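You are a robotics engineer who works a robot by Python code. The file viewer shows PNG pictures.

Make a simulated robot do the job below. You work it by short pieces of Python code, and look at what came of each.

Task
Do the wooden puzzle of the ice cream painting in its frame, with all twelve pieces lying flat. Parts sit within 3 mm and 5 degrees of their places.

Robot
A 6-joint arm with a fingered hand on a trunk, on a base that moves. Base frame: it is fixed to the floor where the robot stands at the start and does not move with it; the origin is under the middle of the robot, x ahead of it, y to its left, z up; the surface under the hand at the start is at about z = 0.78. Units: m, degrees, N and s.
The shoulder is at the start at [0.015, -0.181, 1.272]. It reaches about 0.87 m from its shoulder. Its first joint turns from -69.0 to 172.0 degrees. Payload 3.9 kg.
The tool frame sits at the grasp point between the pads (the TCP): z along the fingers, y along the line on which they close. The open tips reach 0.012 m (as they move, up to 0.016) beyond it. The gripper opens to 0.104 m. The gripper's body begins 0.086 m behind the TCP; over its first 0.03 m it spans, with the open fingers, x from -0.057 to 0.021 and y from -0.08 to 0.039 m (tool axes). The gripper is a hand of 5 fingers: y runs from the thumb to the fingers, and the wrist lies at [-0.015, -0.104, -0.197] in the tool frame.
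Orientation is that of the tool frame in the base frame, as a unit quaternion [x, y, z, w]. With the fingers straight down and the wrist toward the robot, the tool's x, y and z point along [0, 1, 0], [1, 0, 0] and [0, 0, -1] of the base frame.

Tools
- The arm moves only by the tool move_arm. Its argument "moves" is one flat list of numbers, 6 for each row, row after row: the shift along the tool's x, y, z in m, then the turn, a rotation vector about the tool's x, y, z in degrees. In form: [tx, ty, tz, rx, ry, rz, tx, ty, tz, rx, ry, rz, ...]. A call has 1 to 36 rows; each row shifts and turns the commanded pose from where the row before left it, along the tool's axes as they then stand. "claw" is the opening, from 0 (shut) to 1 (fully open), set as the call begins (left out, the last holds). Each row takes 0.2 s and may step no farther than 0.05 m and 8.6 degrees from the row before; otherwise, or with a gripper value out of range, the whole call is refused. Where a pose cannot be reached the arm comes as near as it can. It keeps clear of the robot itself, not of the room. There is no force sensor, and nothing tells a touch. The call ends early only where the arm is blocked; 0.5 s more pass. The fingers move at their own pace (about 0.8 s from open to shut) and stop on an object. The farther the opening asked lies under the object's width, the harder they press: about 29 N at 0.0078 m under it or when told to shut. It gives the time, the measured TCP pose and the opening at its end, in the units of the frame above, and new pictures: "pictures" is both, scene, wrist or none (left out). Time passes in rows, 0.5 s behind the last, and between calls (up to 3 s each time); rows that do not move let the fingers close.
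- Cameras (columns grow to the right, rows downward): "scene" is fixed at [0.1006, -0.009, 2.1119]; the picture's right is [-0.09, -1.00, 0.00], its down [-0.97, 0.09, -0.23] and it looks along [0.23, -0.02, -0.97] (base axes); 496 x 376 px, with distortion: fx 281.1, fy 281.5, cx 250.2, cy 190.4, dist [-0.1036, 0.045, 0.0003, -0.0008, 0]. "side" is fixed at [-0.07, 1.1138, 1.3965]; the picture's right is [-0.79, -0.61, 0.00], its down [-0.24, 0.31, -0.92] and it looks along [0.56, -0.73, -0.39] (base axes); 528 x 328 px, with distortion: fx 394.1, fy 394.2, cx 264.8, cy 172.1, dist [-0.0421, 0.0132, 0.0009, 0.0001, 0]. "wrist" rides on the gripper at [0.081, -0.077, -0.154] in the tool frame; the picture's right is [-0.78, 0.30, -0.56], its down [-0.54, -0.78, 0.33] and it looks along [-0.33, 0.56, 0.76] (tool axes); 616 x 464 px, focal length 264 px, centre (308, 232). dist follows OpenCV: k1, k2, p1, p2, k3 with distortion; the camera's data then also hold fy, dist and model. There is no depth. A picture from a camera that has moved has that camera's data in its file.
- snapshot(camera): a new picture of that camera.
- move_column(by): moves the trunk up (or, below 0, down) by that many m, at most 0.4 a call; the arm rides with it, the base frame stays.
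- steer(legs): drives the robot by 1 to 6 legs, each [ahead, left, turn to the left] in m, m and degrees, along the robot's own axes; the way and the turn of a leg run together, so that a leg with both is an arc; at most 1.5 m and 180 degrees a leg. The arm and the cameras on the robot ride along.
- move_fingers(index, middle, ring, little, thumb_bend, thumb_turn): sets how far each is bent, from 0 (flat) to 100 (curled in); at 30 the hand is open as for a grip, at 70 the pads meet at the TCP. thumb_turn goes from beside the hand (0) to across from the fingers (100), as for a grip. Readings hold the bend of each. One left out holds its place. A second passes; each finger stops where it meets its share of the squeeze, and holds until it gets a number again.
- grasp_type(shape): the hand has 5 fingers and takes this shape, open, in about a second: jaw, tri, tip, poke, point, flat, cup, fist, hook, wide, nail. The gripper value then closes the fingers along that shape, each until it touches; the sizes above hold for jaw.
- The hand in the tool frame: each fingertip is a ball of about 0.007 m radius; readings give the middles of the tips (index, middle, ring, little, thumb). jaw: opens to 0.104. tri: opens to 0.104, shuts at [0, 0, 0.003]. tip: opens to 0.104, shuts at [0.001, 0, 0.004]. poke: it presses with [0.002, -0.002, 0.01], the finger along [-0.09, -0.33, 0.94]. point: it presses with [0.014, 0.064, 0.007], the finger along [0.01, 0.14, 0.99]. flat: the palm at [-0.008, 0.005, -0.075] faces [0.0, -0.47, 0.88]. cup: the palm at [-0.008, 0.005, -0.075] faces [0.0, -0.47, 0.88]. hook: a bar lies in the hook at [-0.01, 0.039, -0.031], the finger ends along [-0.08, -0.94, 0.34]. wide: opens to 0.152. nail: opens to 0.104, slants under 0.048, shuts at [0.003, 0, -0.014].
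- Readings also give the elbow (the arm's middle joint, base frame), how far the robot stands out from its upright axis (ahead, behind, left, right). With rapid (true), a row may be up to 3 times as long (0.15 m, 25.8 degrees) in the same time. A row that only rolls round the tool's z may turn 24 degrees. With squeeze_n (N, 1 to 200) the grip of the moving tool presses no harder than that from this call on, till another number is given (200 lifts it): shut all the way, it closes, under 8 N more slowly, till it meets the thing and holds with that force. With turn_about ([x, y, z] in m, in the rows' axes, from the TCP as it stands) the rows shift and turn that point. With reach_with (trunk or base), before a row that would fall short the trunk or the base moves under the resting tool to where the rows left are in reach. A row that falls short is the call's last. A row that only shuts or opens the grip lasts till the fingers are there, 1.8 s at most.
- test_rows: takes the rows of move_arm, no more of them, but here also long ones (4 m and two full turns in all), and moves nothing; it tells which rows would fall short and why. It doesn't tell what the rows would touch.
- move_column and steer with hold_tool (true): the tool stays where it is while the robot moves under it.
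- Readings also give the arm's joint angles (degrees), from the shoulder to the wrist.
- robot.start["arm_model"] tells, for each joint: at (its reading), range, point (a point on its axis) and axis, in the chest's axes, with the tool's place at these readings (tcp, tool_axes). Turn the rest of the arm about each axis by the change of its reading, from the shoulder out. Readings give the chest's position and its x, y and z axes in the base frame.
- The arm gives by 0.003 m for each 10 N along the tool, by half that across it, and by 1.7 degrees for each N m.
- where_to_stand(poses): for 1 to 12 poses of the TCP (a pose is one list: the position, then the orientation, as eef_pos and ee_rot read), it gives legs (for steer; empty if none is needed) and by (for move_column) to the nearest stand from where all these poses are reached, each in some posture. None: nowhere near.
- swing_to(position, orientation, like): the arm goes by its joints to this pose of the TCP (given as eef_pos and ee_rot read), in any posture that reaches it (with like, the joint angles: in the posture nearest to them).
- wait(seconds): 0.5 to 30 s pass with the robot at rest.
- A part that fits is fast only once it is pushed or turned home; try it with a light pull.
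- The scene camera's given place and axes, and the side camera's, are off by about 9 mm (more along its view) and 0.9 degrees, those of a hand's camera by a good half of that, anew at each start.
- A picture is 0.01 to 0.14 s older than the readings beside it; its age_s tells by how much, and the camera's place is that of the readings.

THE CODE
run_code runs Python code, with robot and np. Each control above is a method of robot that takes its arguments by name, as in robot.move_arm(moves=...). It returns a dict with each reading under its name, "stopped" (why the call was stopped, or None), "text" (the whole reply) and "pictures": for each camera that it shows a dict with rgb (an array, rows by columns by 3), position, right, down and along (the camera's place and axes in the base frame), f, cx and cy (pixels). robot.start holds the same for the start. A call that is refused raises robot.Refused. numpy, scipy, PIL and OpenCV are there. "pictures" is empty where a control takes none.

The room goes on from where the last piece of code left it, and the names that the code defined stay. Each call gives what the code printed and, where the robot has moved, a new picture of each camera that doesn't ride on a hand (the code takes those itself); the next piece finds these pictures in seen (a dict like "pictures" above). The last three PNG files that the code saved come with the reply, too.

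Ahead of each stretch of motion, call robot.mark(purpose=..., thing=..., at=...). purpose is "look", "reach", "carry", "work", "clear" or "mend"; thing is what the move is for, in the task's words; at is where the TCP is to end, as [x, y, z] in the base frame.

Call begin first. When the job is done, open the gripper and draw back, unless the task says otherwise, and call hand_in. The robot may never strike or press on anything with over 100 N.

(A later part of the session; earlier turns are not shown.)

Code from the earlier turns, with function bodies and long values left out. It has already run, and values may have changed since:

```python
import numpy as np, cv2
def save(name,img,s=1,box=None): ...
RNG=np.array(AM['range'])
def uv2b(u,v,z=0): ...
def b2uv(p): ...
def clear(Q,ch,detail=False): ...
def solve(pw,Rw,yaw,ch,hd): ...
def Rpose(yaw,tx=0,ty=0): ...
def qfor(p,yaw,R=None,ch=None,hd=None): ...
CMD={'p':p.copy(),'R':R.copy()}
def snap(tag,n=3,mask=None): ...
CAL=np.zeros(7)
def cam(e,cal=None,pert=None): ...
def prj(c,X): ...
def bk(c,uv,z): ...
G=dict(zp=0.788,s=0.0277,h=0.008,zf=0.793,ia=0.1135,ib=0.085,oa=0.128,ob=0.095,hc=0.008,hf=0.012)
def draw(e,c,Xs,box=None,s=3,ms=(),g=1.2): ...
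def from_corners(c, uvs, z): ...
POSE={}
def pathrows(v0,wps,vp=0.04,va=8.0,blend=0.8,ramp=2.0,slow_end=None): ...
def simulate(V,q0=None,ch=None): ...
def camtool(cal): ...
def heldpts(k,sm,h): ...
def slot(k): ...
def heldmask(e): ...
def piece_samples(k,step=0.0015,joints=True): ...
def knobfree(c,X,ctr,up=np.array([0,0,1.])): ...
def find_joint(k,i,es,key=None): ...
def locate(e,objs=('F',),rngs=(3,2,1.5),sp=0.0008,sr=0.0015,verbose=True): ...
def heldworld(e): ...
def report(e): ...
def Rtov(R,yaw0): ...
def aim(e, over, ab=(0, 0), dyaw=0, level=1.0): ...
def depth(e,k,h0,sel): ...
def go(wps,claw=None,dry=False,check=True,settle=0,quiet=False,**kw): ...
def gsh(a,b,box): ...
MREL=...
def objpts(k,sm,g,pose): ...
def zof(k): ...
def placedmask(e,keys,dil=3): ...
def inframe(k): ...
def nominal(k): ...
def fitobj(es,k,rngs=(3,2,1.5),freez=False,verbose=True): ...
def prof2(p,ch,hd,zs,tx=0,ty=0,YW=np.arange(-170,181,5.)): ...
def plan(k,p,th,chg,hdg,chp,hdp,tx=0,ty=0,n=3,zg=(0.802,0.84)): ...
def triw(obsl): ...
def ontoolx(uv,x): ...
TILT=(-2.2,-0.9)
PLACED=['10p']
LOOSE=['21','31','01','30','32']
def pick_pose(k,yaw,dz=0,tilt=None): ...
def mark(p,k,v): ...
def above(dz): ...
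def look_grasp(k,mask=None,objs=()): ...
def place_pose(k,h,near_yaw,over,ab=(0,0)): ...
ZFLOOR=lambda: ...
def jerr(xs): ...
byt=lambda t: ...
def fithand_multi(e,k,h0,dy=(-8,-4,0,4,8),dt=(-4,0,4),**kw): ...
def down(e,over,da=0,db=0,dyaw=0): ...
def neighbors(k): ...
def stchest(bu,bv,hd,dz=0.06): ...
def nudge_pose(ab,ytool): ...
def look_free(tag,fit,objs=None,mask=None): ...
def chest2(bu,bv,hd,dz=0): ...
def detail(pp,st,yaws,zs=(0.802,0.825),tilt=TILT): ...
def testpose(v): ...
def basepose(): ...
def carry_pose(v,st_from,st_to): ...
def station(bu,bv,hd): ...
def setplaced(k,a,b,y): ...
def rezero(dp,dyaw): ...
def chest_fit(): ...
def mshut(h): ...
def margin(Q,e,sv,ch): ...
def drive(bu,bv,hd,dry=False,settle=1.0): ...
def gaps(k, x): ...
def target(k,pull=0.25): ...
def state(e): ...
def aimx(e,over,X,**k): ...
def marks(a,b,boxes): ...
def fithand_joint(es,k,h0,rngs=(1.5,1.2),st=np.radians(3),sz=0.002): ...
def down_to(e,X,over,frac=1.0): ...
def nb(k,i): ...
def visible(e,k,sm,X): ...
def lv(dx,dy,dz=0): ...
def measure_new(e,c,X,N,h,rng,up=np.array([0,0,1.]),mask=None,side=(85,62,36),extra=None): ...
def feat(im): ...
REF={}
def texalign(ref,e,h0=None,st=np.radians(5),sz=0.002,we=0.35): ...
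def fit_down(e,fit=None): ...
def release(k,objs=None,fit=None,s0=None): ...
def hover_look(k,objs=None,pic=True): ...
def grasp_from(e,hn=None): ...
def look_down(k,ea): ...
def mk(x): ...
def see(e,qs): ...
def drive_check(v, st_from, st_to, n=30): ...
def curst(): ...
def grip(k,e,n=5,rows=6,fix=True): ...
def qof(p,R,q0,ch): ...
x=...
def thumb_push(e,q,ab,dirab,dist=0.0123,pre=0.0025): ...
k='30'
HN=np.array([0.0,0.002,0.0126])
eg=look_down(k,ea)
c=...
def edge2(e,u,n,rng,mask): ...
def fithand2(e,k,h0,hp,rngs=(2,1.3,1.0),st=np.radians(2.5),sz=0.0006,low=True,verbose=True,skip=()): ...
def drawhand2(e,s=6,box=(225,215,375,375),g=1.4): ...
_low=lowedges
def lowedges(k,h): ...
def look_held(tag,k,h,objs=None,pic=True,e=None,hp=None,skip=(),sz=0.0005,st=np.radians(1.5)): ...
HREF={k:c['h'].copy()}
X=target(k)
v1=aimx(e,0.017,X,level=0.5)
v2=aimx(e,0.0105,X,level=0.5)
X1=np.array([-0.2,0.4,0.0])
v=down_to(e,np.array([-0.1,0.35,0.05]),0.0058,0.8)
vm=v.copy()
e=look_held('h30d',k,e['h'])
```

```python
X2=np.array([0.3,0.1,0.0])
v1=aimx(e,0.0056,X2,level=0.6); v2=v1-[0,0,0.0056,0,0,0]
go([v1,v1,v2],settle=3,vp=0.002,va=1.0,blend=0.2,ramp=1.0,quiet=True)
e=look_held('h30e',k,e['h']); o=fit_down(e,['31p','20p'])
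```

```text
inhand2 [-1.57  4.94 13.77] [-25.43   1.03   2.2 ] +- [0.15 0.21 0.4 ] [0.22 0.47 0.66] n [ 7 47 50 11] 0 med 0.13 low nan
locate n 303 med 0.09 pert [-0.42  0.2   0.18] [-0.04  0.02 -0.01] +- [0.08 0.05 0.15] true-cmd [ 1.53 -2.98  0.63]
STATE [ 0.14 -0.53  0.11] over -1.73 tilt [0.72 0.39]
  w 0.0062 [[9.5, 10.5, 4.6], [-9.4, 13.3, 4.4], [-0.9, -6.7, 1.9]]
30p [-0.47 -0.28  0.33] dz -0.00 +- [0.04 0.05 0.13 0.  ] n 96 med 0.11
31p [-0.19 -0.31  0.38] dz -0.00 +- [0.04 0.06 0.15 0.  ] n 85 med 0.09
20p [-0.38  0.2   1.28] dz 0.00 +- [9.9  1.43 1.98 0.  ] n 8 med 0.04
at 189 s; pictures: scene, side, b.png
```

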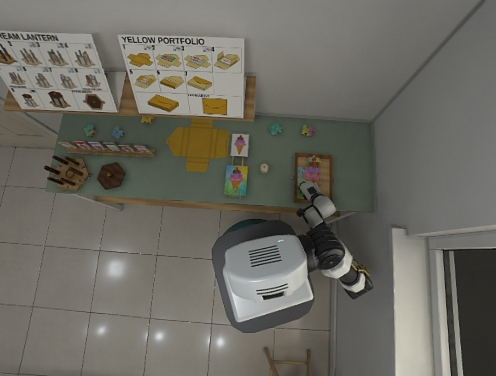

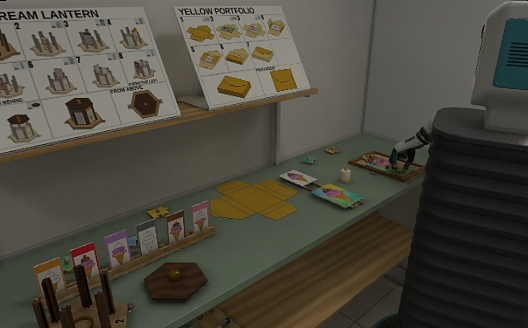

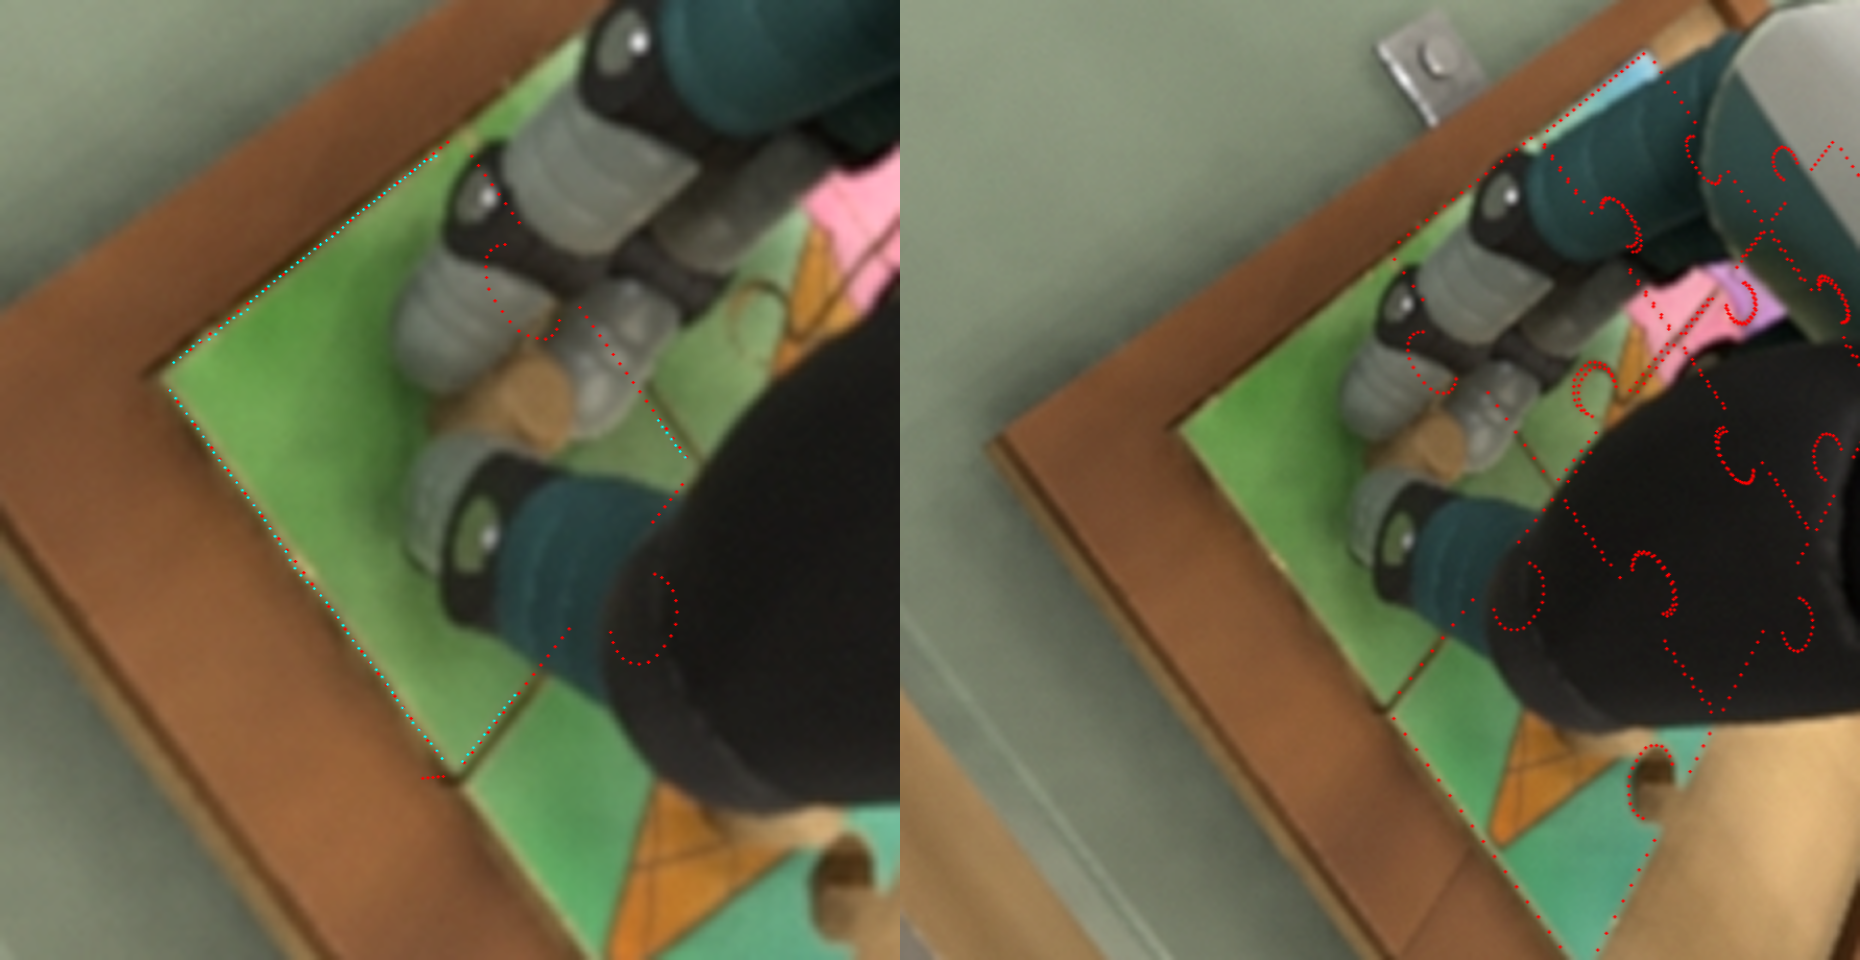

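```python
setplaced('31p',-0.1,-0.25,0.25)
eo=release(k,fit=['31p','21p','11p','01p'],s0=o['30p'])
print({q:inframe(q).round(2).tolist() for q in PLACED})
```

```text
locate n 310 med 0.12 pert [-0.32  0.23  0.14] [-0.05  0.01 -0.01] +- [0.08 0.05 0.15] true-cmd [ 1.49 -2.97  0.67]
30p [-0.98 -0.46 -0.01] dz -0.00 +- [0.06 0.05 0.18 0.  ] n 82 med 0.11
31p [-0.14 -0.26  0.41] dz -0.00 +- [0.05 0.07 0.17 0.  ] n 71 med 0.07
21p [ 0.   -0.05  0.35] dz 0.00 +- [10.   10.   17.19  0.  ] n 0 med nan
11p [-0.3 -0.2  0.3] dz 0.00 +- [10.   10.   17.19  0.  ] n 0 med nan
01p [0.2  0.45 0.25] dz 0.00 +- [10.   10.   17.19  0.  ] n 0 med nan
{'10p': [-0.45, -0.28, -0.03], '01p': [0.2, 0.45, 0.25], '11p': [-0.3, -0.2, 0.3], '21p': [0.0, -0.05, 0.35], '31p': [-0.1, -0.25, 0.25], '20p': [-0.38, 0.75, -0.1], '30p': [-0.98, -0.46, -0.01]}
at 190 s; pictures: scene, side, b.png
```

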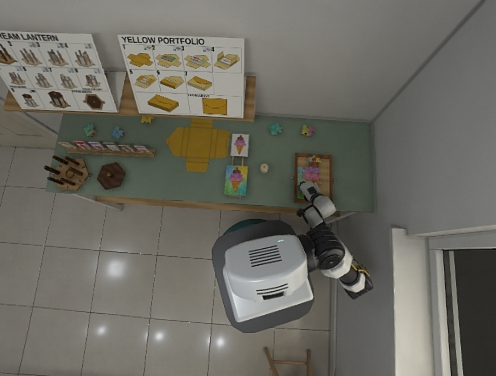

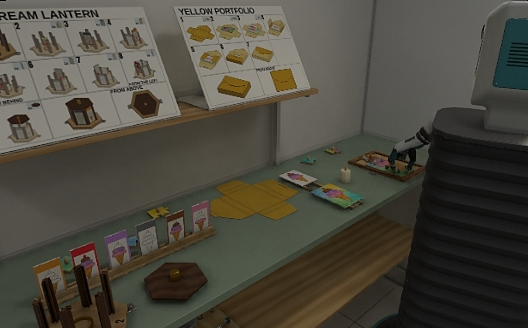

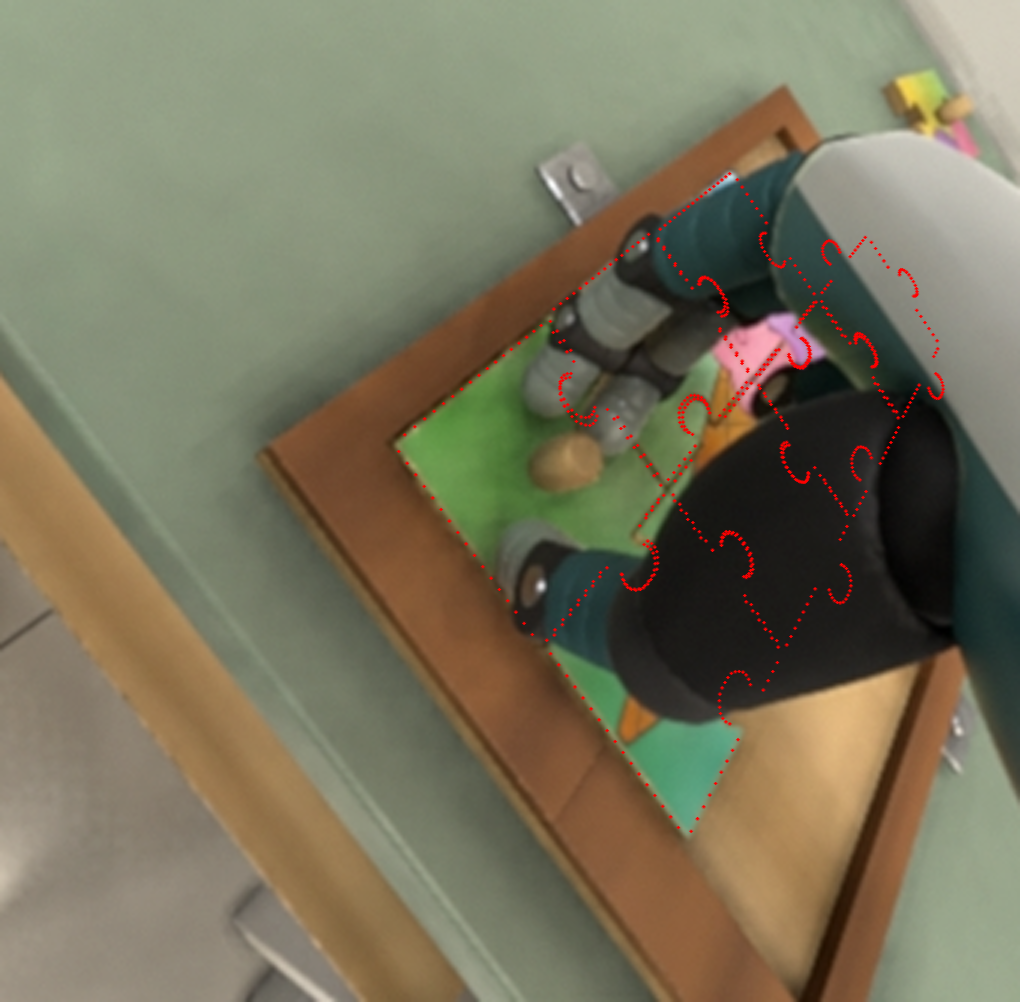

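```python
k='00'
print(b2uv(np.r_[POSE[k][:2],0]), b2uv(slot(k)))
def cmap(st,v,yaw,us,zs,tilt=TILT):
    ch=chest2(*st); U,Z_=np.meshgrid(us,zs); P_=np.array([uv2b(u,v,z) for u,z in zip(U.ravel(),Z_.ravel())]); n=len(P_)
    Q,er,sv=solve(P_,np.tile(Rpose(yaw,*tilt),(n,1,1)),np.full(n,float(yaw)),ch,st[2]); d=clear(Q,ch,True); d.pop('table'); d['self']=d['self']+0.03
    names=list(d); M=np.array([d[x] for x in names]); m=M.min(0); a=M.argmin(0)
    print('yaw',yaw,'   '+' '.join('%6.3f'%u for u in us))
    for i,z in list(enumerate(zs))[::-1]:
        print('  z %.3f '%z+' '.join(('%4d%s'%(m[j]*1e3,names[a[j]][:2]) if er[j]<5e-4 else '     x') for j in range(i*len(us),(i+1)*len(us))))
for yaw in (0,30,60): cmap((0.04,0.78,15),0.752,yaw,np.arange(0.52,0.70,0.02),np.arange(0.80,0.94,0.015))
```

```text
[0.66477574 0.75171694 0.        ] [ 0.55866045 -0.22736643  0.79165131]
yaw 0     0.520  0.540  0.560  0.580  0.600  0.620  0.640  0.660  0.680
  z 0.935  -73se  -58se  -44se  -32se  -21se  -11se   -7sh  -18sh  -29sh
  z 0.920  -71se  -56se  -43se  -31se  -21se  -12se   -2se   -9sh  -29sh
  z 0.905  -69se  -55se  -42se  -30se  -20se  -12se   -3se   -9sh  -29sh
  z 0.890  -67se  -53se  -41se  -30se  -20se  -12se   -4se   -8sh  -26sh
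  z 0.875  -64se  -51se  -40se  -29se  -20se  -12se   -4se   -1sh  -16sh
  z 0.860  -62se  -50se  -39se  -29se  -20se  -12se   -5se    4se   -4sh
  z 0.845  -60se  -48se  -38se  -28se  -20se  -12se   -5se    3se    9sh
  z 0.830  -58se  -47se  -37se  -28se  -19se  -13ca   -6se    2se   16se
  z 0.815  -56se  -45se  -36se  -27se  -28ca  -13ca   -6se    2se   16se
  z 0.800  -54se  -44se  -35se  -26se  -28ca  -17ca   -6se    2se   16se
yaw 30     0.520  0.540  0.560  0.580  0.600  0.620  0.640  0.660  0.680
  z 0.935   18se   28se   33ca   26sh    8sh   -8sh  -21sh  -41sh  -60sh
  z 0.920   16se   19ca   18ca   18ca   16sh   -1sh  -21sh  -40sh  -60sh
  z 0.905    5ca    4ca    4ca    3ca    7ca   -1sh  -21sh  -40sh  -51sh
  z 0.890   -9ca  -10ca   -8ca  -11ca    0ca    1sh  -16sh  -31sh  -39sh
  z 0.875  -17ca  -17ca   -8ca  -19ca   -3ca    7sh   -7sh  -18sh  -24sh
  z 0.860  -20ca  -19ca   -8ca  -20ca   -7ca   12ca    4sh   -4sh  -11sh
  z 0.845  -20ca  -19ca   -8ca  -20ca  -10ca    1ca   17sh    9sh    0sh
  z 0.830  -20ca  -21ca   -8ca  -20ca  -19ca   -5ca   14ca   23sh   13sh
  z 0.815  -20ca  -21ca  -16ca  -20ca  -25ca   -6ca   12ca   32ca   26sh
  z 0.800  -27ca  -26ca  -23ca  -20ca  -27ca   -7ca   11ca   28ca   39sh
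yaw 60     0.520  0.540  0.560  0.580  0.600  0.620  0.640  0.660  0.680
  z 0.935   35ca   25sh    6sh  -13sh  -33sh  -53sh  -72sh  -81sh  -86sh
  z 0.920   20ca   20ca    6sh  -13sh  -33sh  -52sh  -62sh  -71sh  -77sh
  z 0.905    5ca    5ca    3ca  -12sh  -32sh  -47sh  -56sh  -56sh  -79sh
  z 0.890   -9ca   -9ca  -11ca  -10ca  -24sh  -37sh  -41sh  -58sh  -67sh
  z 0.875  -15ca  -19ca  -20ca  -11ca  -12sh  -24sh  -37sh  -52sh  -53sh
  z 0.860  -16ca  -20ca  -20ca  -12ca   -1sh  -12sh  -31sh  -38sh  -39sh
  z 0.845  -16ca  -21ca  -20ca  -14ca    0ca   -6sh  -20sh  -24sh  -25sh
  z 0.830  -18ca  -21ca  -20ca  -19ca   -7ca    2sh   -7sh   -9sh  -11sh
  z 0.815  -19ca  -21ca  -20ca  -27ca   -7ca   11ca    5sh    4sh    2sh
  z 0.800  -29ca  -21ca  -31ca  -29ca   -9ca   10ca   19sh   18sh   16sh
at 190 s; pictures: none, as the robot has not moved
```

```python
def simpath(st,v0,wps,**kw):
    ch=chest2(*st); q0,er,sv=qfor(v0[:3],v0[3],Rpose(*v0[3:]),ch,st[2]); V=pathrows(v0,wps,**kw); Q,er,jm,cl=simulate(V,q0,ch); return len(V),round(er,4),round(jm,1),cl,Q[-1].round(0)
def UV(u,v,z,yaw,tilt=TILT): return np.r_[uv2b(u,v,z),yaw,tilt]
for st in [(0.04,0.78,15),(0.04,0.82,15),(0.04,0.80,10),(0.02,0.82,10),(0.05,0.76,20)]:
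  for yaw in (20,25,30):
    T=UV(0.46,st[1]-0.22,0.875,40)
    wps=[UV(0.49,0.46,0.85,yaw+8),UV(0.60,0.44,0.826,yaw),UV(0.66,0.50,0.821,yaw),UV(0.665,0.752,0.821,yaw),UV(0.665,0.752,0.80,yaw)]
    print(st,yaw,simpath(st,T,wps))
```

```text
(0.04, 0.78, 15) 20 (17, np.float64(0.0322), np.float64(7.4), {'shelf': (0.035, 13), 'cards': (0.027, 16), 'rack': (0.046, 16), 'self': (0.003, 16)}, array([ 19.,   8.,   0.,  70.,  12., -51., -10.]))
(0.04, 0.78, 15) 25 (17, np.float64(0.028), np.float64(7.6), {'shelf': (0.028, 9), 'cards': (0.029, 16), 'rack': (0.048, 16)}, array([  21.,   21.,    0.,   58., -142.,   45.,  149.]))
(0.04, 0.78, 15) 30 (17, np.float64(0.0173), np.float64(7.9), {'shelf': (0.017, 8), 'cards': (0.032, 16), 'rack': (0.049, 16), 'self': (0.018, 16)}, array([ 21.,  10.,   0.,  69.,  23., -53., -23.]))
(0.04, 0.82, 15) 20 (18, np.float64(0.0715), np.float64(2.5), {'shelf': (0.029, 9), 'cards': (0.027, 17), 'rack': (0.046, 17), 'self': (0.027, 17)}, array([ 17.,  13.,   0.,  73.,  18., -51., -11.]))
(0.04, 0.82, 15) 25 (18, np.float64(0.0542), np.float64(4.7), {'shelf': (0.027, 10), 'cards': (0.029, 17), 'rack': (0.048, 17)}, array([  19.,   26.,    0.,   58., -135.,   44.,  146.]))
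(0.04, 0.82, 15) 30 (18, np.float64(0.0508), np.float64(-30.6), {'shelf': (0.028, 9), 'cards': (0.032, 17), 'rack': (0.047, 2)}, array([-94., 164.,   0.,  74., 139.,  30.,  12.]))
(0.04, 0.8, 10) 20 (17, np.float64(0.0), np.float64(21.5), {'shelf': (0.027, 9), 'cards': (0.027, 16), 'rack': (0.046, 16), 'self': (-0.004, 16)}, array([ 23.,   5.,   0.,  66.,  13., -51., -15.]))
(0.04, 0.8, 10) 25 (17, np.float64(0.0), np.float64(21.7), {'shelf': (0.019, 8), 'cards': (0.029, 16), 'rack': (0.048, 16), 'self': (0.004, 16)}, array([ 24.,   6.,   0.,  66.,  19., -52., -22.]))
(0.04, 0.8, 10) 30 (17, np.float64(0.0), np.float64(22.4), {'shelf': (0.01, 8), 'cards': (0.03, 1), 'rack': (0.049, 16), 'self': (0.012, 16)}, array([ 25.,   7.,   0.,  65.,  24., -54., -29.]))
(0.02, 0.82, 10) 20 (18, np.float64(0.0), np.float64(26.5), {'shelf': (0.018, 9), 'cards': (0.025, 2), 'rack': (0.046, 17), 'self': (0.019, 17)}, array([ 26.,   8.,   0.,  61.,  17., -49., -18.]))
(0.02, 0.82, 10) 25 (18, np.float64(0.0), np.float64(27.4), {'shelf': (0.01, 9), 'cards': (0.025, 2), 'rack': (0.048, 17), 'self': (0.026, 17)}, array([ 27.,   9.,   0.,  60.,  23., -51., -25.]))
(0.02, 0.82, 10) 30 (18, np.float64(0.0), np.float64(27.4), {'shelf': (0.002, 9), 'cards': (0.024, 2), 'rack': (0.049, 17), 'self': (0.032, 17)}, array([ 28.,  10.,   0.,  59.,  28., -52., -32.]))
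(0.05, 0.76, 20) 20 (17, np.float64(0.1226), np.float64(-3.7), {'shelf': (0.032, 8), 'cards': (0.027, 16), 'rack': (0.046, 16)}, array([  15.,   25.,    0.,   67., -149.,   45.,  167.]))
(0.05, 0.76, 20) 25 (17, np.float64(0.1443), np.float64(-5.0), {'shelf': (0.034, 13), 'cards': (0.029, 16), 'rack': (0.048, 16), 'self': (0.02, 16)}, array([ 15.,  12.,   0.,  76.,  16., -52., -10.]))
(0.05, 0.76, 20) 30 (17, np.float64(0.1198), np.float64(-3.1), {'shelf': (0.028, 8), 'cards': (0.032, 16), 'rack': (0.049, 16), 'self': (0.028, 16)}, array([ 15.,  13.,   0.,  76.,  22., -53., -17.]))
at 190 s; pictures: none, as the robot has not moved
```

```python
def lanemap(st,lane,yaws,dz=0,tilt=TILT):
    ch=chest2(*st,dz); P_=np.array([uv2b(*p) for y in yaws for p in lane]); Y=np.repeat(yaws,len(lane)).astype(float)
    Q,er,sv=solve(P_,np.array([Rpose(y,*tilt) for y in Y]),Y,ch,st[2]); d=clear(Q,ch,True); d.pop('table'); d['self']=d['self']+0.03
    names=list(d); M=np.array([d[x] for x in names]); m=M.min(0); a=M.argmin(0); print(st,dz)
    for i,y in enumerate(yaws):
        print('  %4d '%y+' '.join(('%4d%s/%3d,%3d'%(m[j]*1e3,names[a[j]][:2],Q[j,5],Q[j,3]) if er[j]<5e-4 else '        x     ') for j in range(i*len(lane),(i+1)*len(lane))))
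lane=[(0.49,0.47,0.85),(0.55,0.46,0.835),(0.60,0.46,0.823),(0.64,0.48,0.821),(0.655,0.53,0.821),(0.66,0.60,0.821),(0.665,0.68,0.821),(0.665,0.752,0.821),(0.665,0.752,0.80)]
for st in [(0.04,0.78,15),(0.04,0.80,10),(0.06,0.78,10)]: lanemap(st,lane,[-20,-10,0,10,20,30,40,50])
```

```text
(0.04, 0.78, 15) 0
   -20   65ra/-47,112   61ra/-47,101   54ca/-47, 90   39ca/-49, 82   20ca/-53, 80   24ca/-56, 78   25se/-57, 73   -6se/-57, 66   -4se/-53, 61
   -10   60ca/-36,110   60ra/-39,100   60ra/-41, 90   46ca/-45, 83   20ca/-49, 81   23ca/-53, 80   28ca/-55, 76   -3se/-54, 69   -2se/-50, 65
     0   56ca/-24,105   56ra/-31, 99   62ra/-36, 90   50sh/-42, 82   24ca/-47, 81   24ca/-51, 81   29ca/-53, 78    5se/-53, 72    5se/-49, 67
    10         x        53ra/-25, 98   58ra/-34, 89   48sh/-40, 81   29ca/-45, 80   26ca/-50, 81   30ca/-53, 78   18se/-53, 74   18se/-49, 69
    20         x        47ca/-21, 98   54ra/-34, 86   44sh/-42, 78   36ca/-46, 78   29ca/-51, 80   33ca/-54, 78   33se/-54, 74   26ca/-50, 70
    30         x        42ca/-22, 96   50ra/-38, 83   25sh/-46, 74   21sh/-50, 75   25sh/-53, 77   26sh/-56, 77   28sh/-56, 73   31ca/-53, 69
    40   48ca/ 10, 94   38ca/-29, 91   34sh/-45, 77    6sh/-53, 68    5sh/-55, 69    9sh/-57, 73   11sh/-59, 73   14sh/-60, 71   32sh/-56, 66
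    50   47ca/-17, 95   35ca/-40, 86   12sh/-55, 71   -5sh/-62, 60   -3sh/-62, 62    0sh/-63, 68    2sh/-64, 69    3sh/-63, 67   23sh/-60, 62
(0.04, 0.8, 10) 0
   -20   65ra/-48,110   61ra/-48, 98   54ca/-48, 86   39ca/-49, 78   20ca/-52, 76   24ca/-55, 74   14se/-55, 70   -5se/-54, 63   -2se/-50, 58
   -10   60ca/-39,109   60ra/-42, 98   60ra/-44, 86   46ca/-46, 78   20ca/-49, 77   23ca/-53, 76   24se/-53, 72   -5se/-52, 66   -3se/-48, 62
     0   56ca/-29,107   56ra/-36, 97   62ra/-41, 86   52sh/-45, 77   24ca/-48, 77   24ca/-52, 77   29ca/-53, 74    0se/-52, 69    1se/-47, 64
    10   51ca/-21,106   53ra/-33, 96   58ra/-40, 84   50sh/-45, 76   29ca/-48, 75   26ca/-52, 77   30ca/-53, 75   11se/-52, 70   12se/-48, 66
    20   49ca/-15,105   47ca/-33, 94   54ra/-42, 81   35sh/-48, 72   30sh/-50, 73   29ca/-53, 75   33ca/-55, 74   25se/-54, 71   26se/-50, 66
    30   47ca/-12,105   42ca/-36, 91   49sh/-47, 77   16sh/-53, 67   13sh/-54, 68   17sh/-56, 72   19sh/-58, 72   22sh/-57, 69   31ca/-53, 65
    40   48ca/-18,102   38ca/-44, 86   27sh/-55, 70    0sh/-60, 59    0sh/-60, 62    4sh/-61, 67    6sh/-61, 68    9sh/-60, 66   28sh/-57, 61
    50   47ca/-31, 97   35ca/-53, 80    7sh/-64, 63   -6sh/-68, 49   -5sh/-67, 53   -2sh/-66, 60    0sh/-66, 62    1sh/-64, 62   20sh/-61, 56
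(0.06, 0.78, 10) 0
   -20   65ra/-51,114   61ra/-51,102   54ca/-50, 91   39ca/-52, 83   20ca/-54, 81   24ca/-57, 79   -7se/-57, 73  -22se/-55, 66  -20se/-52, 61
   -10   60ca/-42,113   60ra/-44,102   60ra/-45, 92   46ca/-48, 84   20ca/-52, 82   23ca/-54, 81    3se/-55, 76  -26se/-53, 70  -24se/-49, 65
     0   56ca/-32,111   56ra/-38,102   62ra/-42, 91   51sh/-46, 84   24ca/-50, 83   24ca/-53, 82   18se/-54, 78  -22se/-53, 72  -21se/-49, 68
    10   51ca/-23,109   53ra/-33,101   58ra/-40, 90   49sh/-45, 83   29ca/-49, 82   26ca/-53, 82   30ca/-55, 79  -12se/-54, 74  -11se/-50, 70
    20   49ca/-16,108   47ca/-31,100   54ra/-41, 88   43sh/-47, 80   36ca/-51, 80   29ca/-54, 81   33ca/-56, 79    2se/-55, 75    3se/-52, 70
    30   47ca/-11,108   42ca/-33, 97   50ra/-45, 84   24sh/-51, 76   19sh/-54, 76   22sh/-57, 79   22sh/-59, 77   19se/-58, 74   19se/-54, 70
    40   48ca/ -9,108   38ca/-39, 93   35sh/-51, 79    6sh/-57, 70    4sh/-59, 71    8sh/-61, 75    9sh/-62, 74   11sh/-62, 72   30sh/-58, 67
    50   47ca/-22,103   35ca/-48, 88   14sh/-60, 73   -4sh/-65, 63   -3sh/-65, 65    0sh/-66, 69    1sh/-66, 70    2sh/-66, 68   22sh/-62, 63
at 190 s; pictures: none, as the robot has not moved
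```

```python
SG=(0.04,0.78,15); SP=(0.04,0.0,15)
T=UV(0.44,0.55,0.88,0)
LANE=[UV(0.49,0.47,0.855,-2),UV(0.585,0.455,0.826,3),UV(0.65,0.48,0.821,12),UV(0.662,0.56,0.821,18)]
vg=pick_pose(k,22); vh=vg+[0,0,0.0225,0,0,0]; print(b2uv(vg[:3]))
print(simpath(SG,T,LANE+[vh,vg]))
v0=carry_pose(T,station(*SG),station(*curst())); print(b2uv(v0[:3]),v0[3]); drive_check(v0,curst(),SG); drive_check(T,SG,SP)
w1=above(0.04); print(simulate(pathrows(CMD['v'],[w1,v0]))[1:])
for sp in (SP,(0.05,0.02,15),(0.03,0.02,5)):
    detail(b2uv(slot(k)),sp,[-39],zs=(0.806,0.84))
    print(simpath(sp,carry_pose(T,station(*SG),station(*sp)),[np.r_[slot(k)[:2],0.845,-39,TILT],np.r_[slot(k)[:2],0.806,-39,TILT]]))
```

```text
[0.66030634 0.75306336 0.79998198]
(17, np.float64(0.0009), np.float64(6.7), {'shelf': (0.035, 13), 'cards': (0.025, 16), 'rack': (0.042, 16), 'self': (0.003, 16)}, array([ 19.,   8.,   0.,  71.,  14., -52., -12.]))
[ 0.42871177 -0.28896753  0.88      ] -4.5
q [-49.  52.   0. 126.  -5. -46.  67.] er 0.0000 {'rightwall': 0.033, 'sill': 0.024, 'casing': 0.015, 'candle': 0.043, 'flame': 0.039}
q [-49.  52.   0. 126.  -5. -46.  67.] er 0.0000 {'sill': 0.04, 'casing': 0.048, 'candle': 0.042, 'flame': 0.038}
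(np.float64(1.1640002049495636e-05), np.float64(15.57335819160113), {'rightwall': (0.03, 5), 'sill': (0.015, 3), 'casing': (0.012, 5)})
   -39 [ -8.  20.   0. 100. -15. -72.  62.] sv 0.095  | z0.806  | z0.840 
(8, np.float64(0.0), np.float64(18.4), {'sill': (0.035, 0), 'casing': (0.06, 0), 'self': (0.056, 7)}, array([ -7.,  18.,   0.,  94., -17., -66.,  64.]))
   -39 [-12.  24.   0. 103. -12. -71.  65.] sv 0.092  | z0.806  | z0.840 
(8, np.float64(0.0), np.float64(18.5), {'sill': (0.052, 0)}, array([-11.,  21.,   0.,  96., -15., -65.,  66.]))
   -39 [  3.  11.   0.  92. -18. -68.  49.] sv 0.097  | z0.806 self 0.010 | z0.840 self 0.015
(8, np.float64(0.0), np.float64(18.3), {'sill': (0.048, 0), 'self': (0.01, 7)}, array([  3.,  10.,   0.,  85., -20., -62.,  51.]))
at 190 s; pictures: none, as the robot has not moved
```

```python
for (u,v_,z,yw) in [(0.44,0.62,0.88,0),(0.44,0.62,0.88,-15),(0.46,0.60,0.88,-15),(0.45,0.58,0.88,-25),(0.46,0.56,0.885,-30)]:
    T=UV(u,v_,z,yw); v0=carry_pose(T,station(*SG),station(*curst())); print((u,v_,z,yw),b2uv(v0[:3]).round(3)); drive_check(v0,curst(),SG); print('   to it',simulate(pathrows(CMD['v'],[w1,v0]))[1:])
T=UV(0.46,0.60,0.88,-15)
ch=chest2(*SG); q0=qfor(T[:3],T[3],Rpose(*T[3:]),ch,15)[0]; V=pathrows(T,LANE+[vh,vg]); Q,er,jm,cl=simulate(V,q0,ch); print(er,jm,cl); print(np.c_[b2uv(V[:,:3]).round(3),V[:,3].round(0),Q.round(0)]); print(RNG)
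```

```text
(0.44, 0.62, 0.88, 0) [ 0.434 -0.219  0.88 ]
q [-30.  19.   0. 129.  -3. -63.  30.] er 0.0000 {'candle': 0.042, 'flame': 0.038, 'self': 0.049}
   to it (np.float64(1.4427067844656026e-05), np.float64(14.766029977437228), {'sill': (0.051, 1), 'self': (0.051, 5)})
(0.44, 0.62, 0.88, -15) [ 0.434 -0.219  0.88 ]
q [-26.   9.   0. 127. -16. -69.  37.] er 0.0000 {'candle': 0.042, 'flame': 0.04, 'self': 0.003}
   to it (np.float64(4.679455186309344e-06), np.float64(15.372461169786789), {'sill': (0.051, 1), 'self': (0.009, 7)})
(0.46, 0.6, 0.88, -15) [ 0.453 -0.241  0.88 ]
q [-26.  17.   0. 125. -11. -69.  43.] er 0.0000 {'cards': 0.049, 'candle': 0.038, 'flame': 0.027, 'self': 0.053}
   to it (np.float64(1.917245397012514e-05), np.float64(16.323640470083916), {'sill': (0.05, 1), 'self': (0.058, 5)})
(0.45, 0.58, 0.88, -25) [ 0.441 -0.26   0.88 ]
q [-27.  17.   0. 126. -16. -72.  53.] er 0.0000 {'cards': 0.06, 'candle': 0.04, 'flame': 0.033, 'self': 0.052}
   to it (np.float64(1.990839511338376e-05), np.float64(16.292673436838967), {'sill': (0.049, 1), 'self': (0.054, 6)})
(0.46, 0.56, 0.885, -30) [ 0.449 -0.281  0.885]
q [-27.  22.   0. 125. -14. -75.  60.] er 0.0000 {'cards': 0.052, 'candle': 0.043, 'flame': 0.032}
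   to it (np.float64(1.8045603738648902e-05), np.float64(16.45226370169543), {'sill': (0.047, 2)})
1.0755085298602335e-05 16.40920978851546 {'shelf': (0.035, 14), 'cards': (0.025, 17), 'rack': (0.042, 17), 'self': (0.003, 17)}
[[  0.462   0.591   0.878 -14.    -27.     21.      0.    125.     -9.    -67.     45.   ]
 [  0.468   0.564   0.873 -11.    -32.     33.      0.    124.     -4.    -61.     52.   ]
 [  0.477   0.528   0.866  -8.    -40.     48.      0.    120.     -1.    -49.     64.   ]
 [  0.485   0.492   0.859  -4.    -50.     63.      0.    113.     -6.    -36.     82.   ]
 [  0.505   0.469   0.851  -1.    -48.     65.      0.    106.     -3.    -28.     80.   ]
 [  0.54    0.462   0.84    1.    -36.     57.      0.    102.     16.    -30.     51.   ]
 [  0.575   0.458   0.83    3.    -24.     52.      0.     95.     29.    -33.     30.   ]
 [  0.61    0.465   0.824   7.    -13.     48.      0.     88.     39.    -37.     12.   ]
 [  0.642   0.481   0.822  11.     -3.     44.      0.     81.     46.    -41.     -3.   ]
 [  0.655   0.513   0.821  14.      2.     39.      0.     79.     44.    -45.     -9.   ]
 [  0.66    0.55    0.821  17.      6.     35.      0.     79.     41.    -48.    -11.   ]
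 [  0.662   0.587   0.821  19.      8.     30.      0.     80.     36.    -51.    -11.   ]
 [  0.661   0.625   0.821  19.     10.     25.      0.     81.     30.    -53.    -11.   ]
 [  0.661   0.663   0.822  20.     13.     20.      0.     80.     25.    -54.    -10.   ]
 [  0.661   0.7     0.822  21.     15.     15.      0.     79.     20.    -55.    -11.   ]
 [  0.66    0.736   0.821  22.     17.     10.      0.     77.     16.    -56.    -11.   ]
 [  0.66    0.751   0.808  22.     19.      8.      0.     73.     14.    -53.    -12.   ]
 [  0.66    0.753   0.8    22.     19.      8.      0.     71.     14.    -52.    -12.   ]]
[[ -66.  170.]
 [ -23.  147.]
 [   0.    0.]
 [   2.  144.]
 [-164.  164.]
 [-115.  115.]
 [-172.  172.]]
at 190 s; pictures: none, as the robot has not moved
```

```python
T=UV(0.45,0.57,0.882,-25)
LANE=[UV(0.49,0.475,0.857,-18),UV(0.585,0.455,0.826,-5),UV(0.65,0.48,0.821,10),UV(0.662,0.56,0.821,18)]
print(simpath(SG,T,LANE+[vh,vg]))
v0=carry_pose(T,station(*SG),station(*curst())); drive_check(v0,curst(),SG)
mark('reach',k,vg)
go([above(0.04),v0],quiet=True)
drive(*SG)
print(b2uv(CMD['v'][:3]),CMD['v'][3]); print(simulate(pathrows(CMD['v'],LANE+[vh,vg]))[1:])
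e0=snap('t00',mask=MREL); save('c.png',e0['im'].clip(0,255).astype(np.uint8),2)
```

```text
(17, np.float64(0.0), np.float64(18.5), {'shelf': (0.035, 13), 'cards': (0.025, 16), 'rack': (0.042, 16), 'self': (0.003, 16)}, array([ 19.,   8.,   0.,  71.,  14., -52., -12.]))
q [-29.  21.   0. 126. -14. -72.  56.] er 0.0000 {'candle': 0.042, 'flame': 0.035}
leg [0.3   0.751] 4.5 {'cards': 0.059, 'candle': 0.044, 'flame': 0.037}
t 197.5 stop None p [0.5336, 0.4964, 0.885] uv [0.4433 0.5784 0.885 ] yaw -23.5 z [ 0.025 -0.038 -0.999] w 0.0247 q [-29.3, 21.8, 0.0, 126.6, -13.7, -72.6, 55.6] trunk [-0.432, 0.026] base [0.1568, 0.767, 16.0]
  base uv [0.0267 0.7824 0.    ]
[0.44161132 0.58035388 0.882     ] -23.96967348760689
(np.float64(1.0077322702925053e-05), np.float64(18.35850585849525), {'shelf': (0.035, 13), 'cards': (0.025, 16), 'rack': (0.042, 16), 'self': (0.015, 16)})
at 198 s; pictures: scene, side, c.png
```

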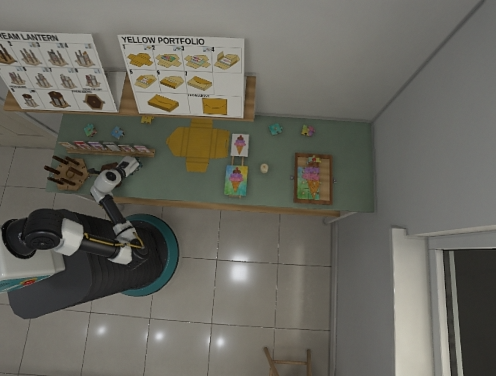

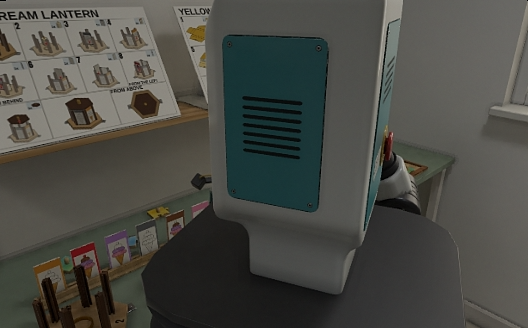

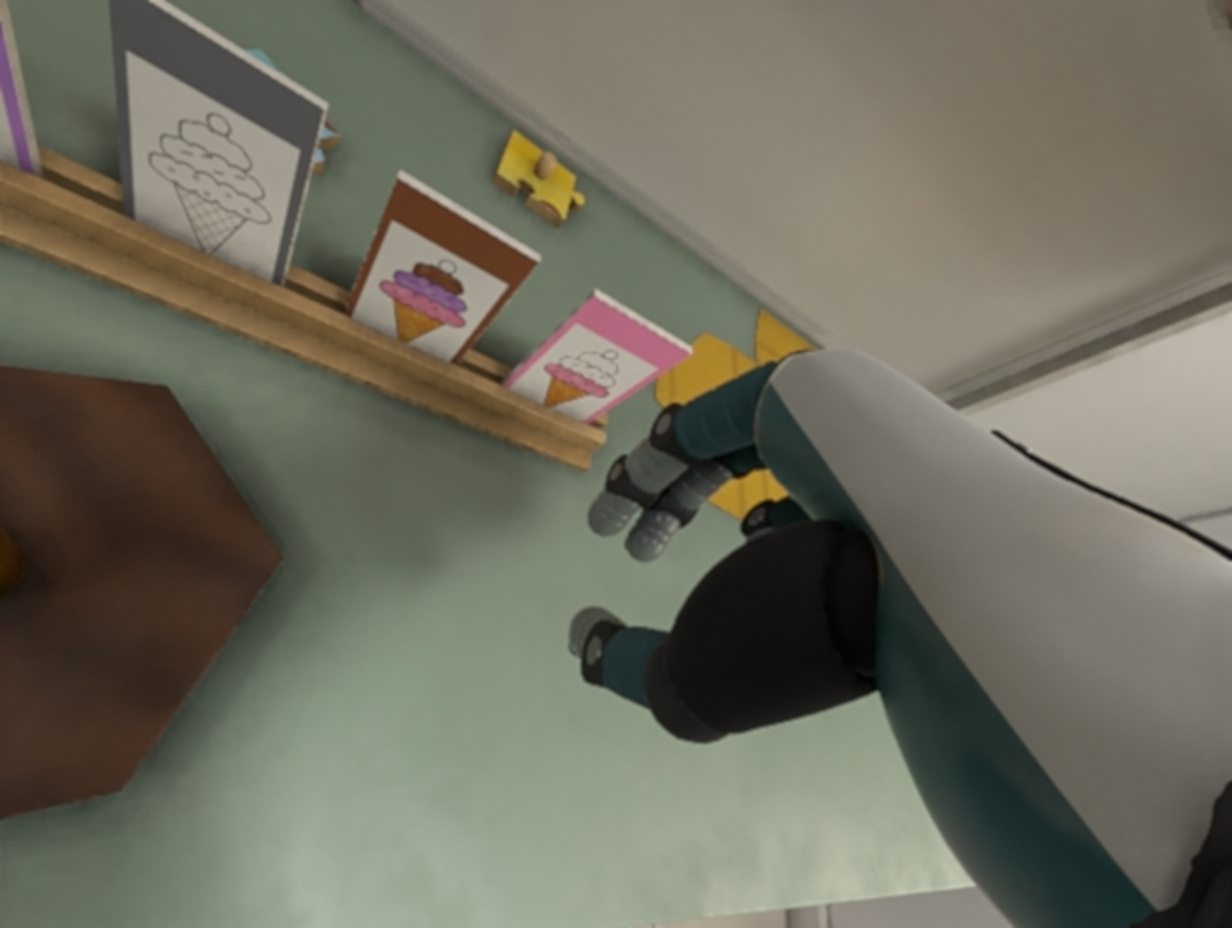

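```python
pts=np.array([(327,105),(400,175),(540,258),(595,292),(692,350)])/2-0.25
for z in (0.88,0.884,0.888): print(z,b2uv(bk(cam(e0),pts,z)).round(3)[:,:2].tolist())
print('rack end',b2uv(bk(cam(e0),np.array([(590,468),(606,440)])/2-0.25,0.785)).round(3))
print('wall foot',b2uv(bk(cam(e0),np.array([(362,8),(600,180),(760,300)])/2-0.25,0.7805)).round(3))
save('c.png',draw(e0,cam(e0),[objpts('02',piece_samples('02'),G,POSE['02'])[0]],(220,40,330,130),9,g=1.6))
```

```text
0.88 [[0.573, 0.706], [0.562, 0.68], [0.563, 0.624], [0.563, 0.598], [0.563, 0.542]]
0.884 [[0.567, 0.706], [0.557, 0.679], [0.558, 0.626], [0.558, 0.6], [0.559, 0.546]]
0.888 [[0.562, 0.705], [0.552, 0.679], [0.553, 0.627], [0.553, 0.602], [0.554, 0.55]]
rack end [[0.541 0.534 0.785]
 [0.564 0.524 0.785]]
wall foot [[0.803 0.74  0.78 ]
 [0.807 0.552 0.78 ]
 [0.805 0.355 0.78 ]]
at 198 s; pictures: c.png
```

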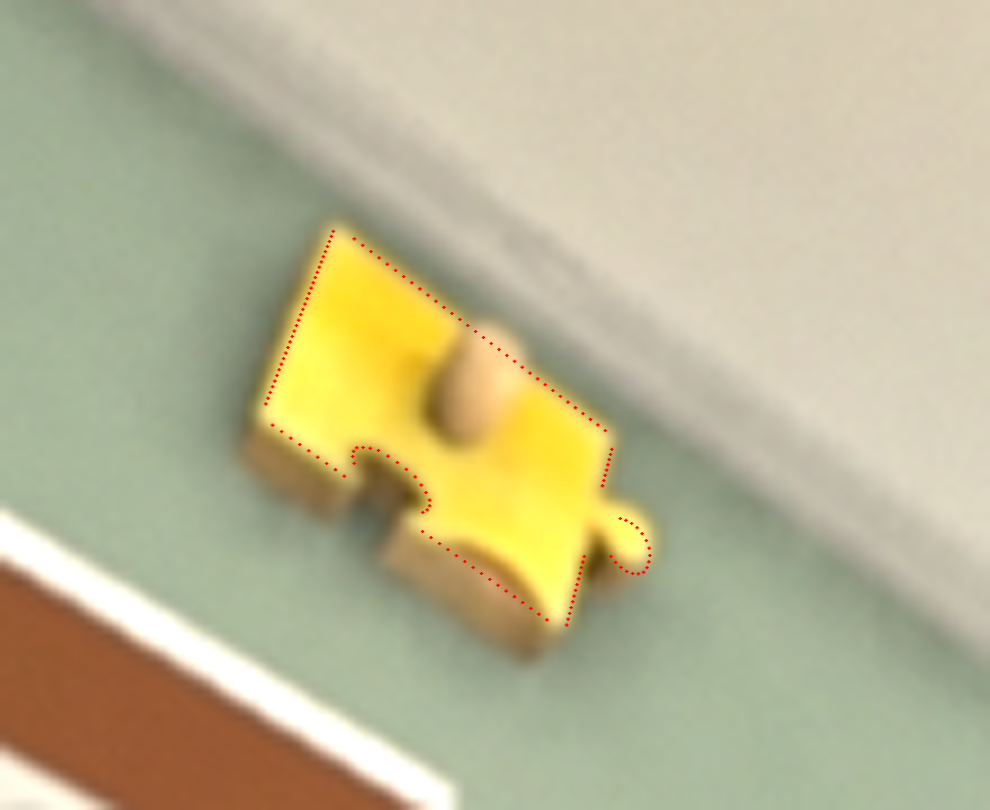

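```python
go(LANE+[vh],settle=2,vp=0.035,quiet=True)
ea=hover_look(k)
save('c.png',ea['im'].clip(0,255).astype(np.uint8),2)
```

```text
t 202.5 stop None p [0.7768, 0.6285, 0.8215] uv [0.6611 0.7492 0.8215] yaw 22.3 z [ 0.037 -0.01  -0.999] w 0.0247 q [19.1, 10.5, 0.0, 74.9, 15.5, -55.6, -11.2] trunk [-0.432, 0.026] base [0.1568, 0.7669, 16.0]
  meas-cmd mm [ 0.2 -3.9 -1. ] deg [-0.58  0.28  0.26]
inhand [ 0.06  2.1  32.33] [29.38  1.22  2.15] +- [0.1  0.1  0.23] [0.13 0.18 0.27] n [35 50 31 34] med 0.06
moved from expected [ 0.2 -1.2  0. ] 0.1
at 202 s; pictures: scene, side, b.png, c.png
```

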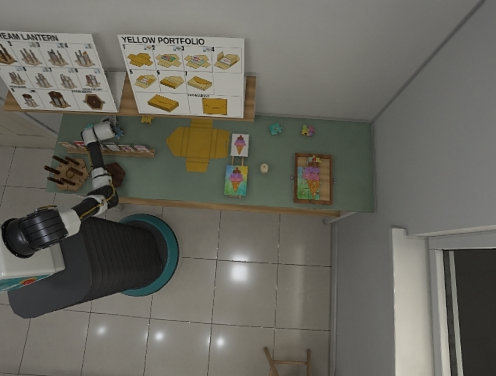

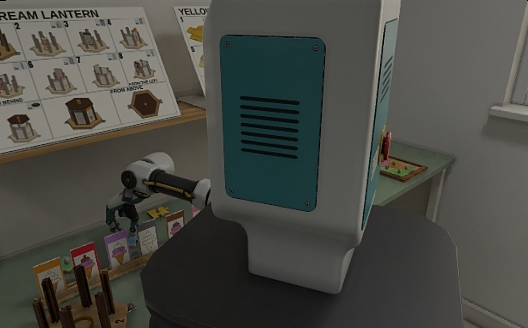

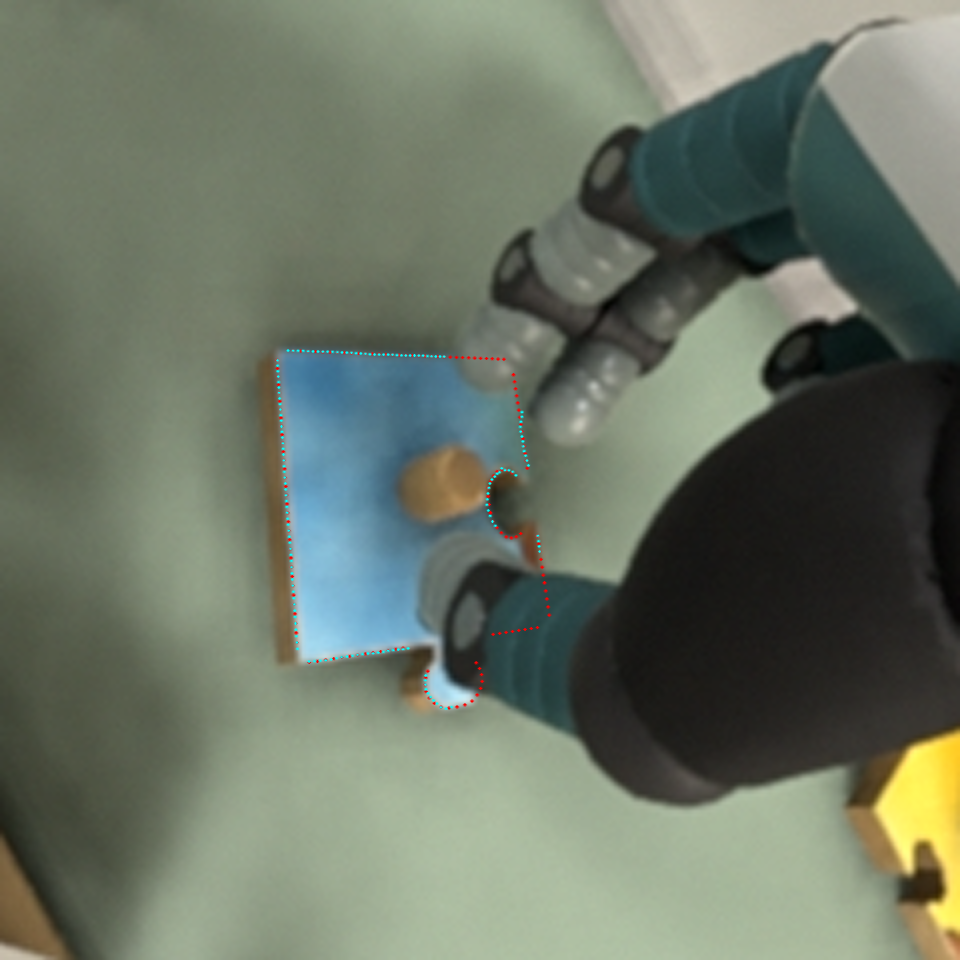

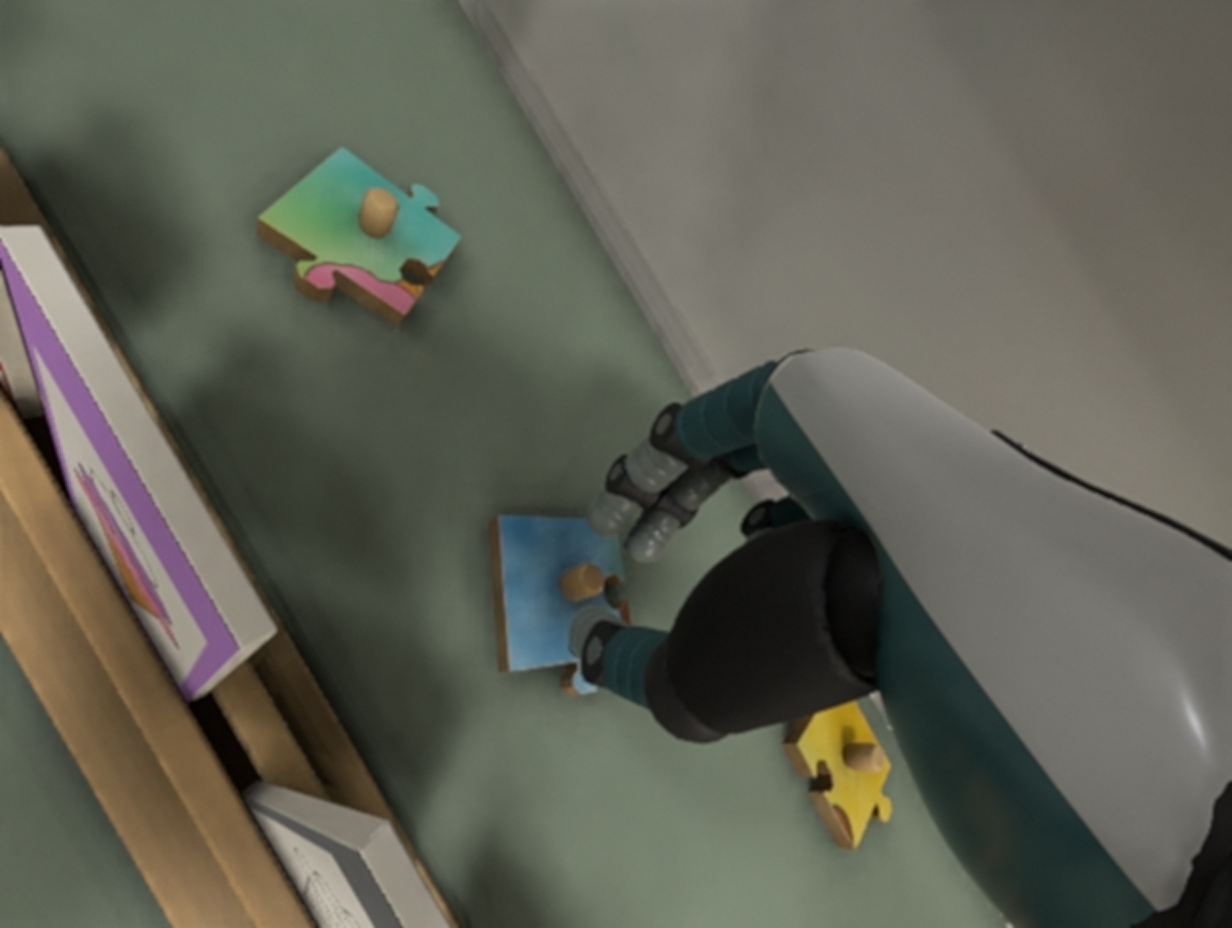

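```python
x=dict(ea); x['pert']=np.zeros(6); locate(x,['00','02'])
POSE['22'],sides=from_corners(cam(x),np.array([(404,316),(461,237),(342,148),(258,217)])/2-0.25,G['zp']); print(POSE['22'],sides)
fitobj([x],'22'); print('joint',find_joint('22',0,[x]), b2uv(np.r_[POSE['22'][:2],0]))
print('card tops',b2uv(bk(cam(x),np.array([(42,227),(275,632),(388,822)])/2-0.25,0.884)).round(3))
e22=x
save('c.png',draw(x,cam(x),[objpts('22',piece_samples('22'),G,POSE['22'])[0]],(115,60,245,175),8,g=1.6))
v=grasp_from(ea)
go([v],settle=2,vp=0.015,quiet=True)
eg=look_down(k,ea)
if np.abs(eg['h'][:3]-HN).max()<0.0025: c=grip(k,eg,5)
```

```text
Traceback (most recent call last):
  File "code150", line 1, in <module>
    x=dict(ea); x['pert']=np.zeros(6); locate(x,['00','02'])
                                       ~~~~~~^^^^^^^^^^^^^^^
  File "code35", line 10, in locate
    X=np.vstack([a for a,m in M]);U=np.vstack([m['u'] for a,m in M]);N=np.vstack([m['n'] for a,m in M]);W=np.concatenate([m['wt'] for a,m in M])
ValueError: need at least one array to concatenate
at 202 s; pictures: none, as the robot has not moved
```

```python
x=dict(ea); x['placed']=[]; x['pert']=np.zeros(6); locate(x,['00','02'])
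POSE['22'],sides=from_corners(cam(x),np.array([(404,316),(461,237),(342,148),(258,217)])/2-0.25,G['zp']); print(POSE['22'],sides)
fitobj([x],'22'); print('joint',find_joint('22',0,[x]), b2uv(np.r_[POSE['22'][:2],0]))
print('card tops',b2uv(bk(cam(x),np.array([(42,227),(275,632),(388,822)])/2-0.25,0.884)).round(3))
e22=x
save('c.png',draw(x,cam(x),[objpts('22',piece_samples('22'),G,POSE['22'])[0]],(115,60,245,175),8,g=1.6))
```

```text
locate n 164 med 0.08 pert [1.07 0.23 0.28] [ 0.11 -0.01 -0.14] +- [0.1  0.05 0.17] true-cmd [ 0.89 -2.65 -1.52]
[ 0.81135007  0.78242242 -2.71215784] [0.05333044 0.05372347 0.05252658 0.05240996]
22 (array([0.8117, 0.7829]), np.float64(-155.2)) dz 0.00 +- [0.04 0.03 0.07 0.  ] n 185 med 0.09
joint (np.float64(-0.0029948323439641716), 26) [0.66974847 0.90725489 0.        ]
card tops [[0.567 0.839 0.884]
 [0.567 0.784 0.884]
 [0.567 0.759 0.884]]
at 202 s; pictures: c.png
```

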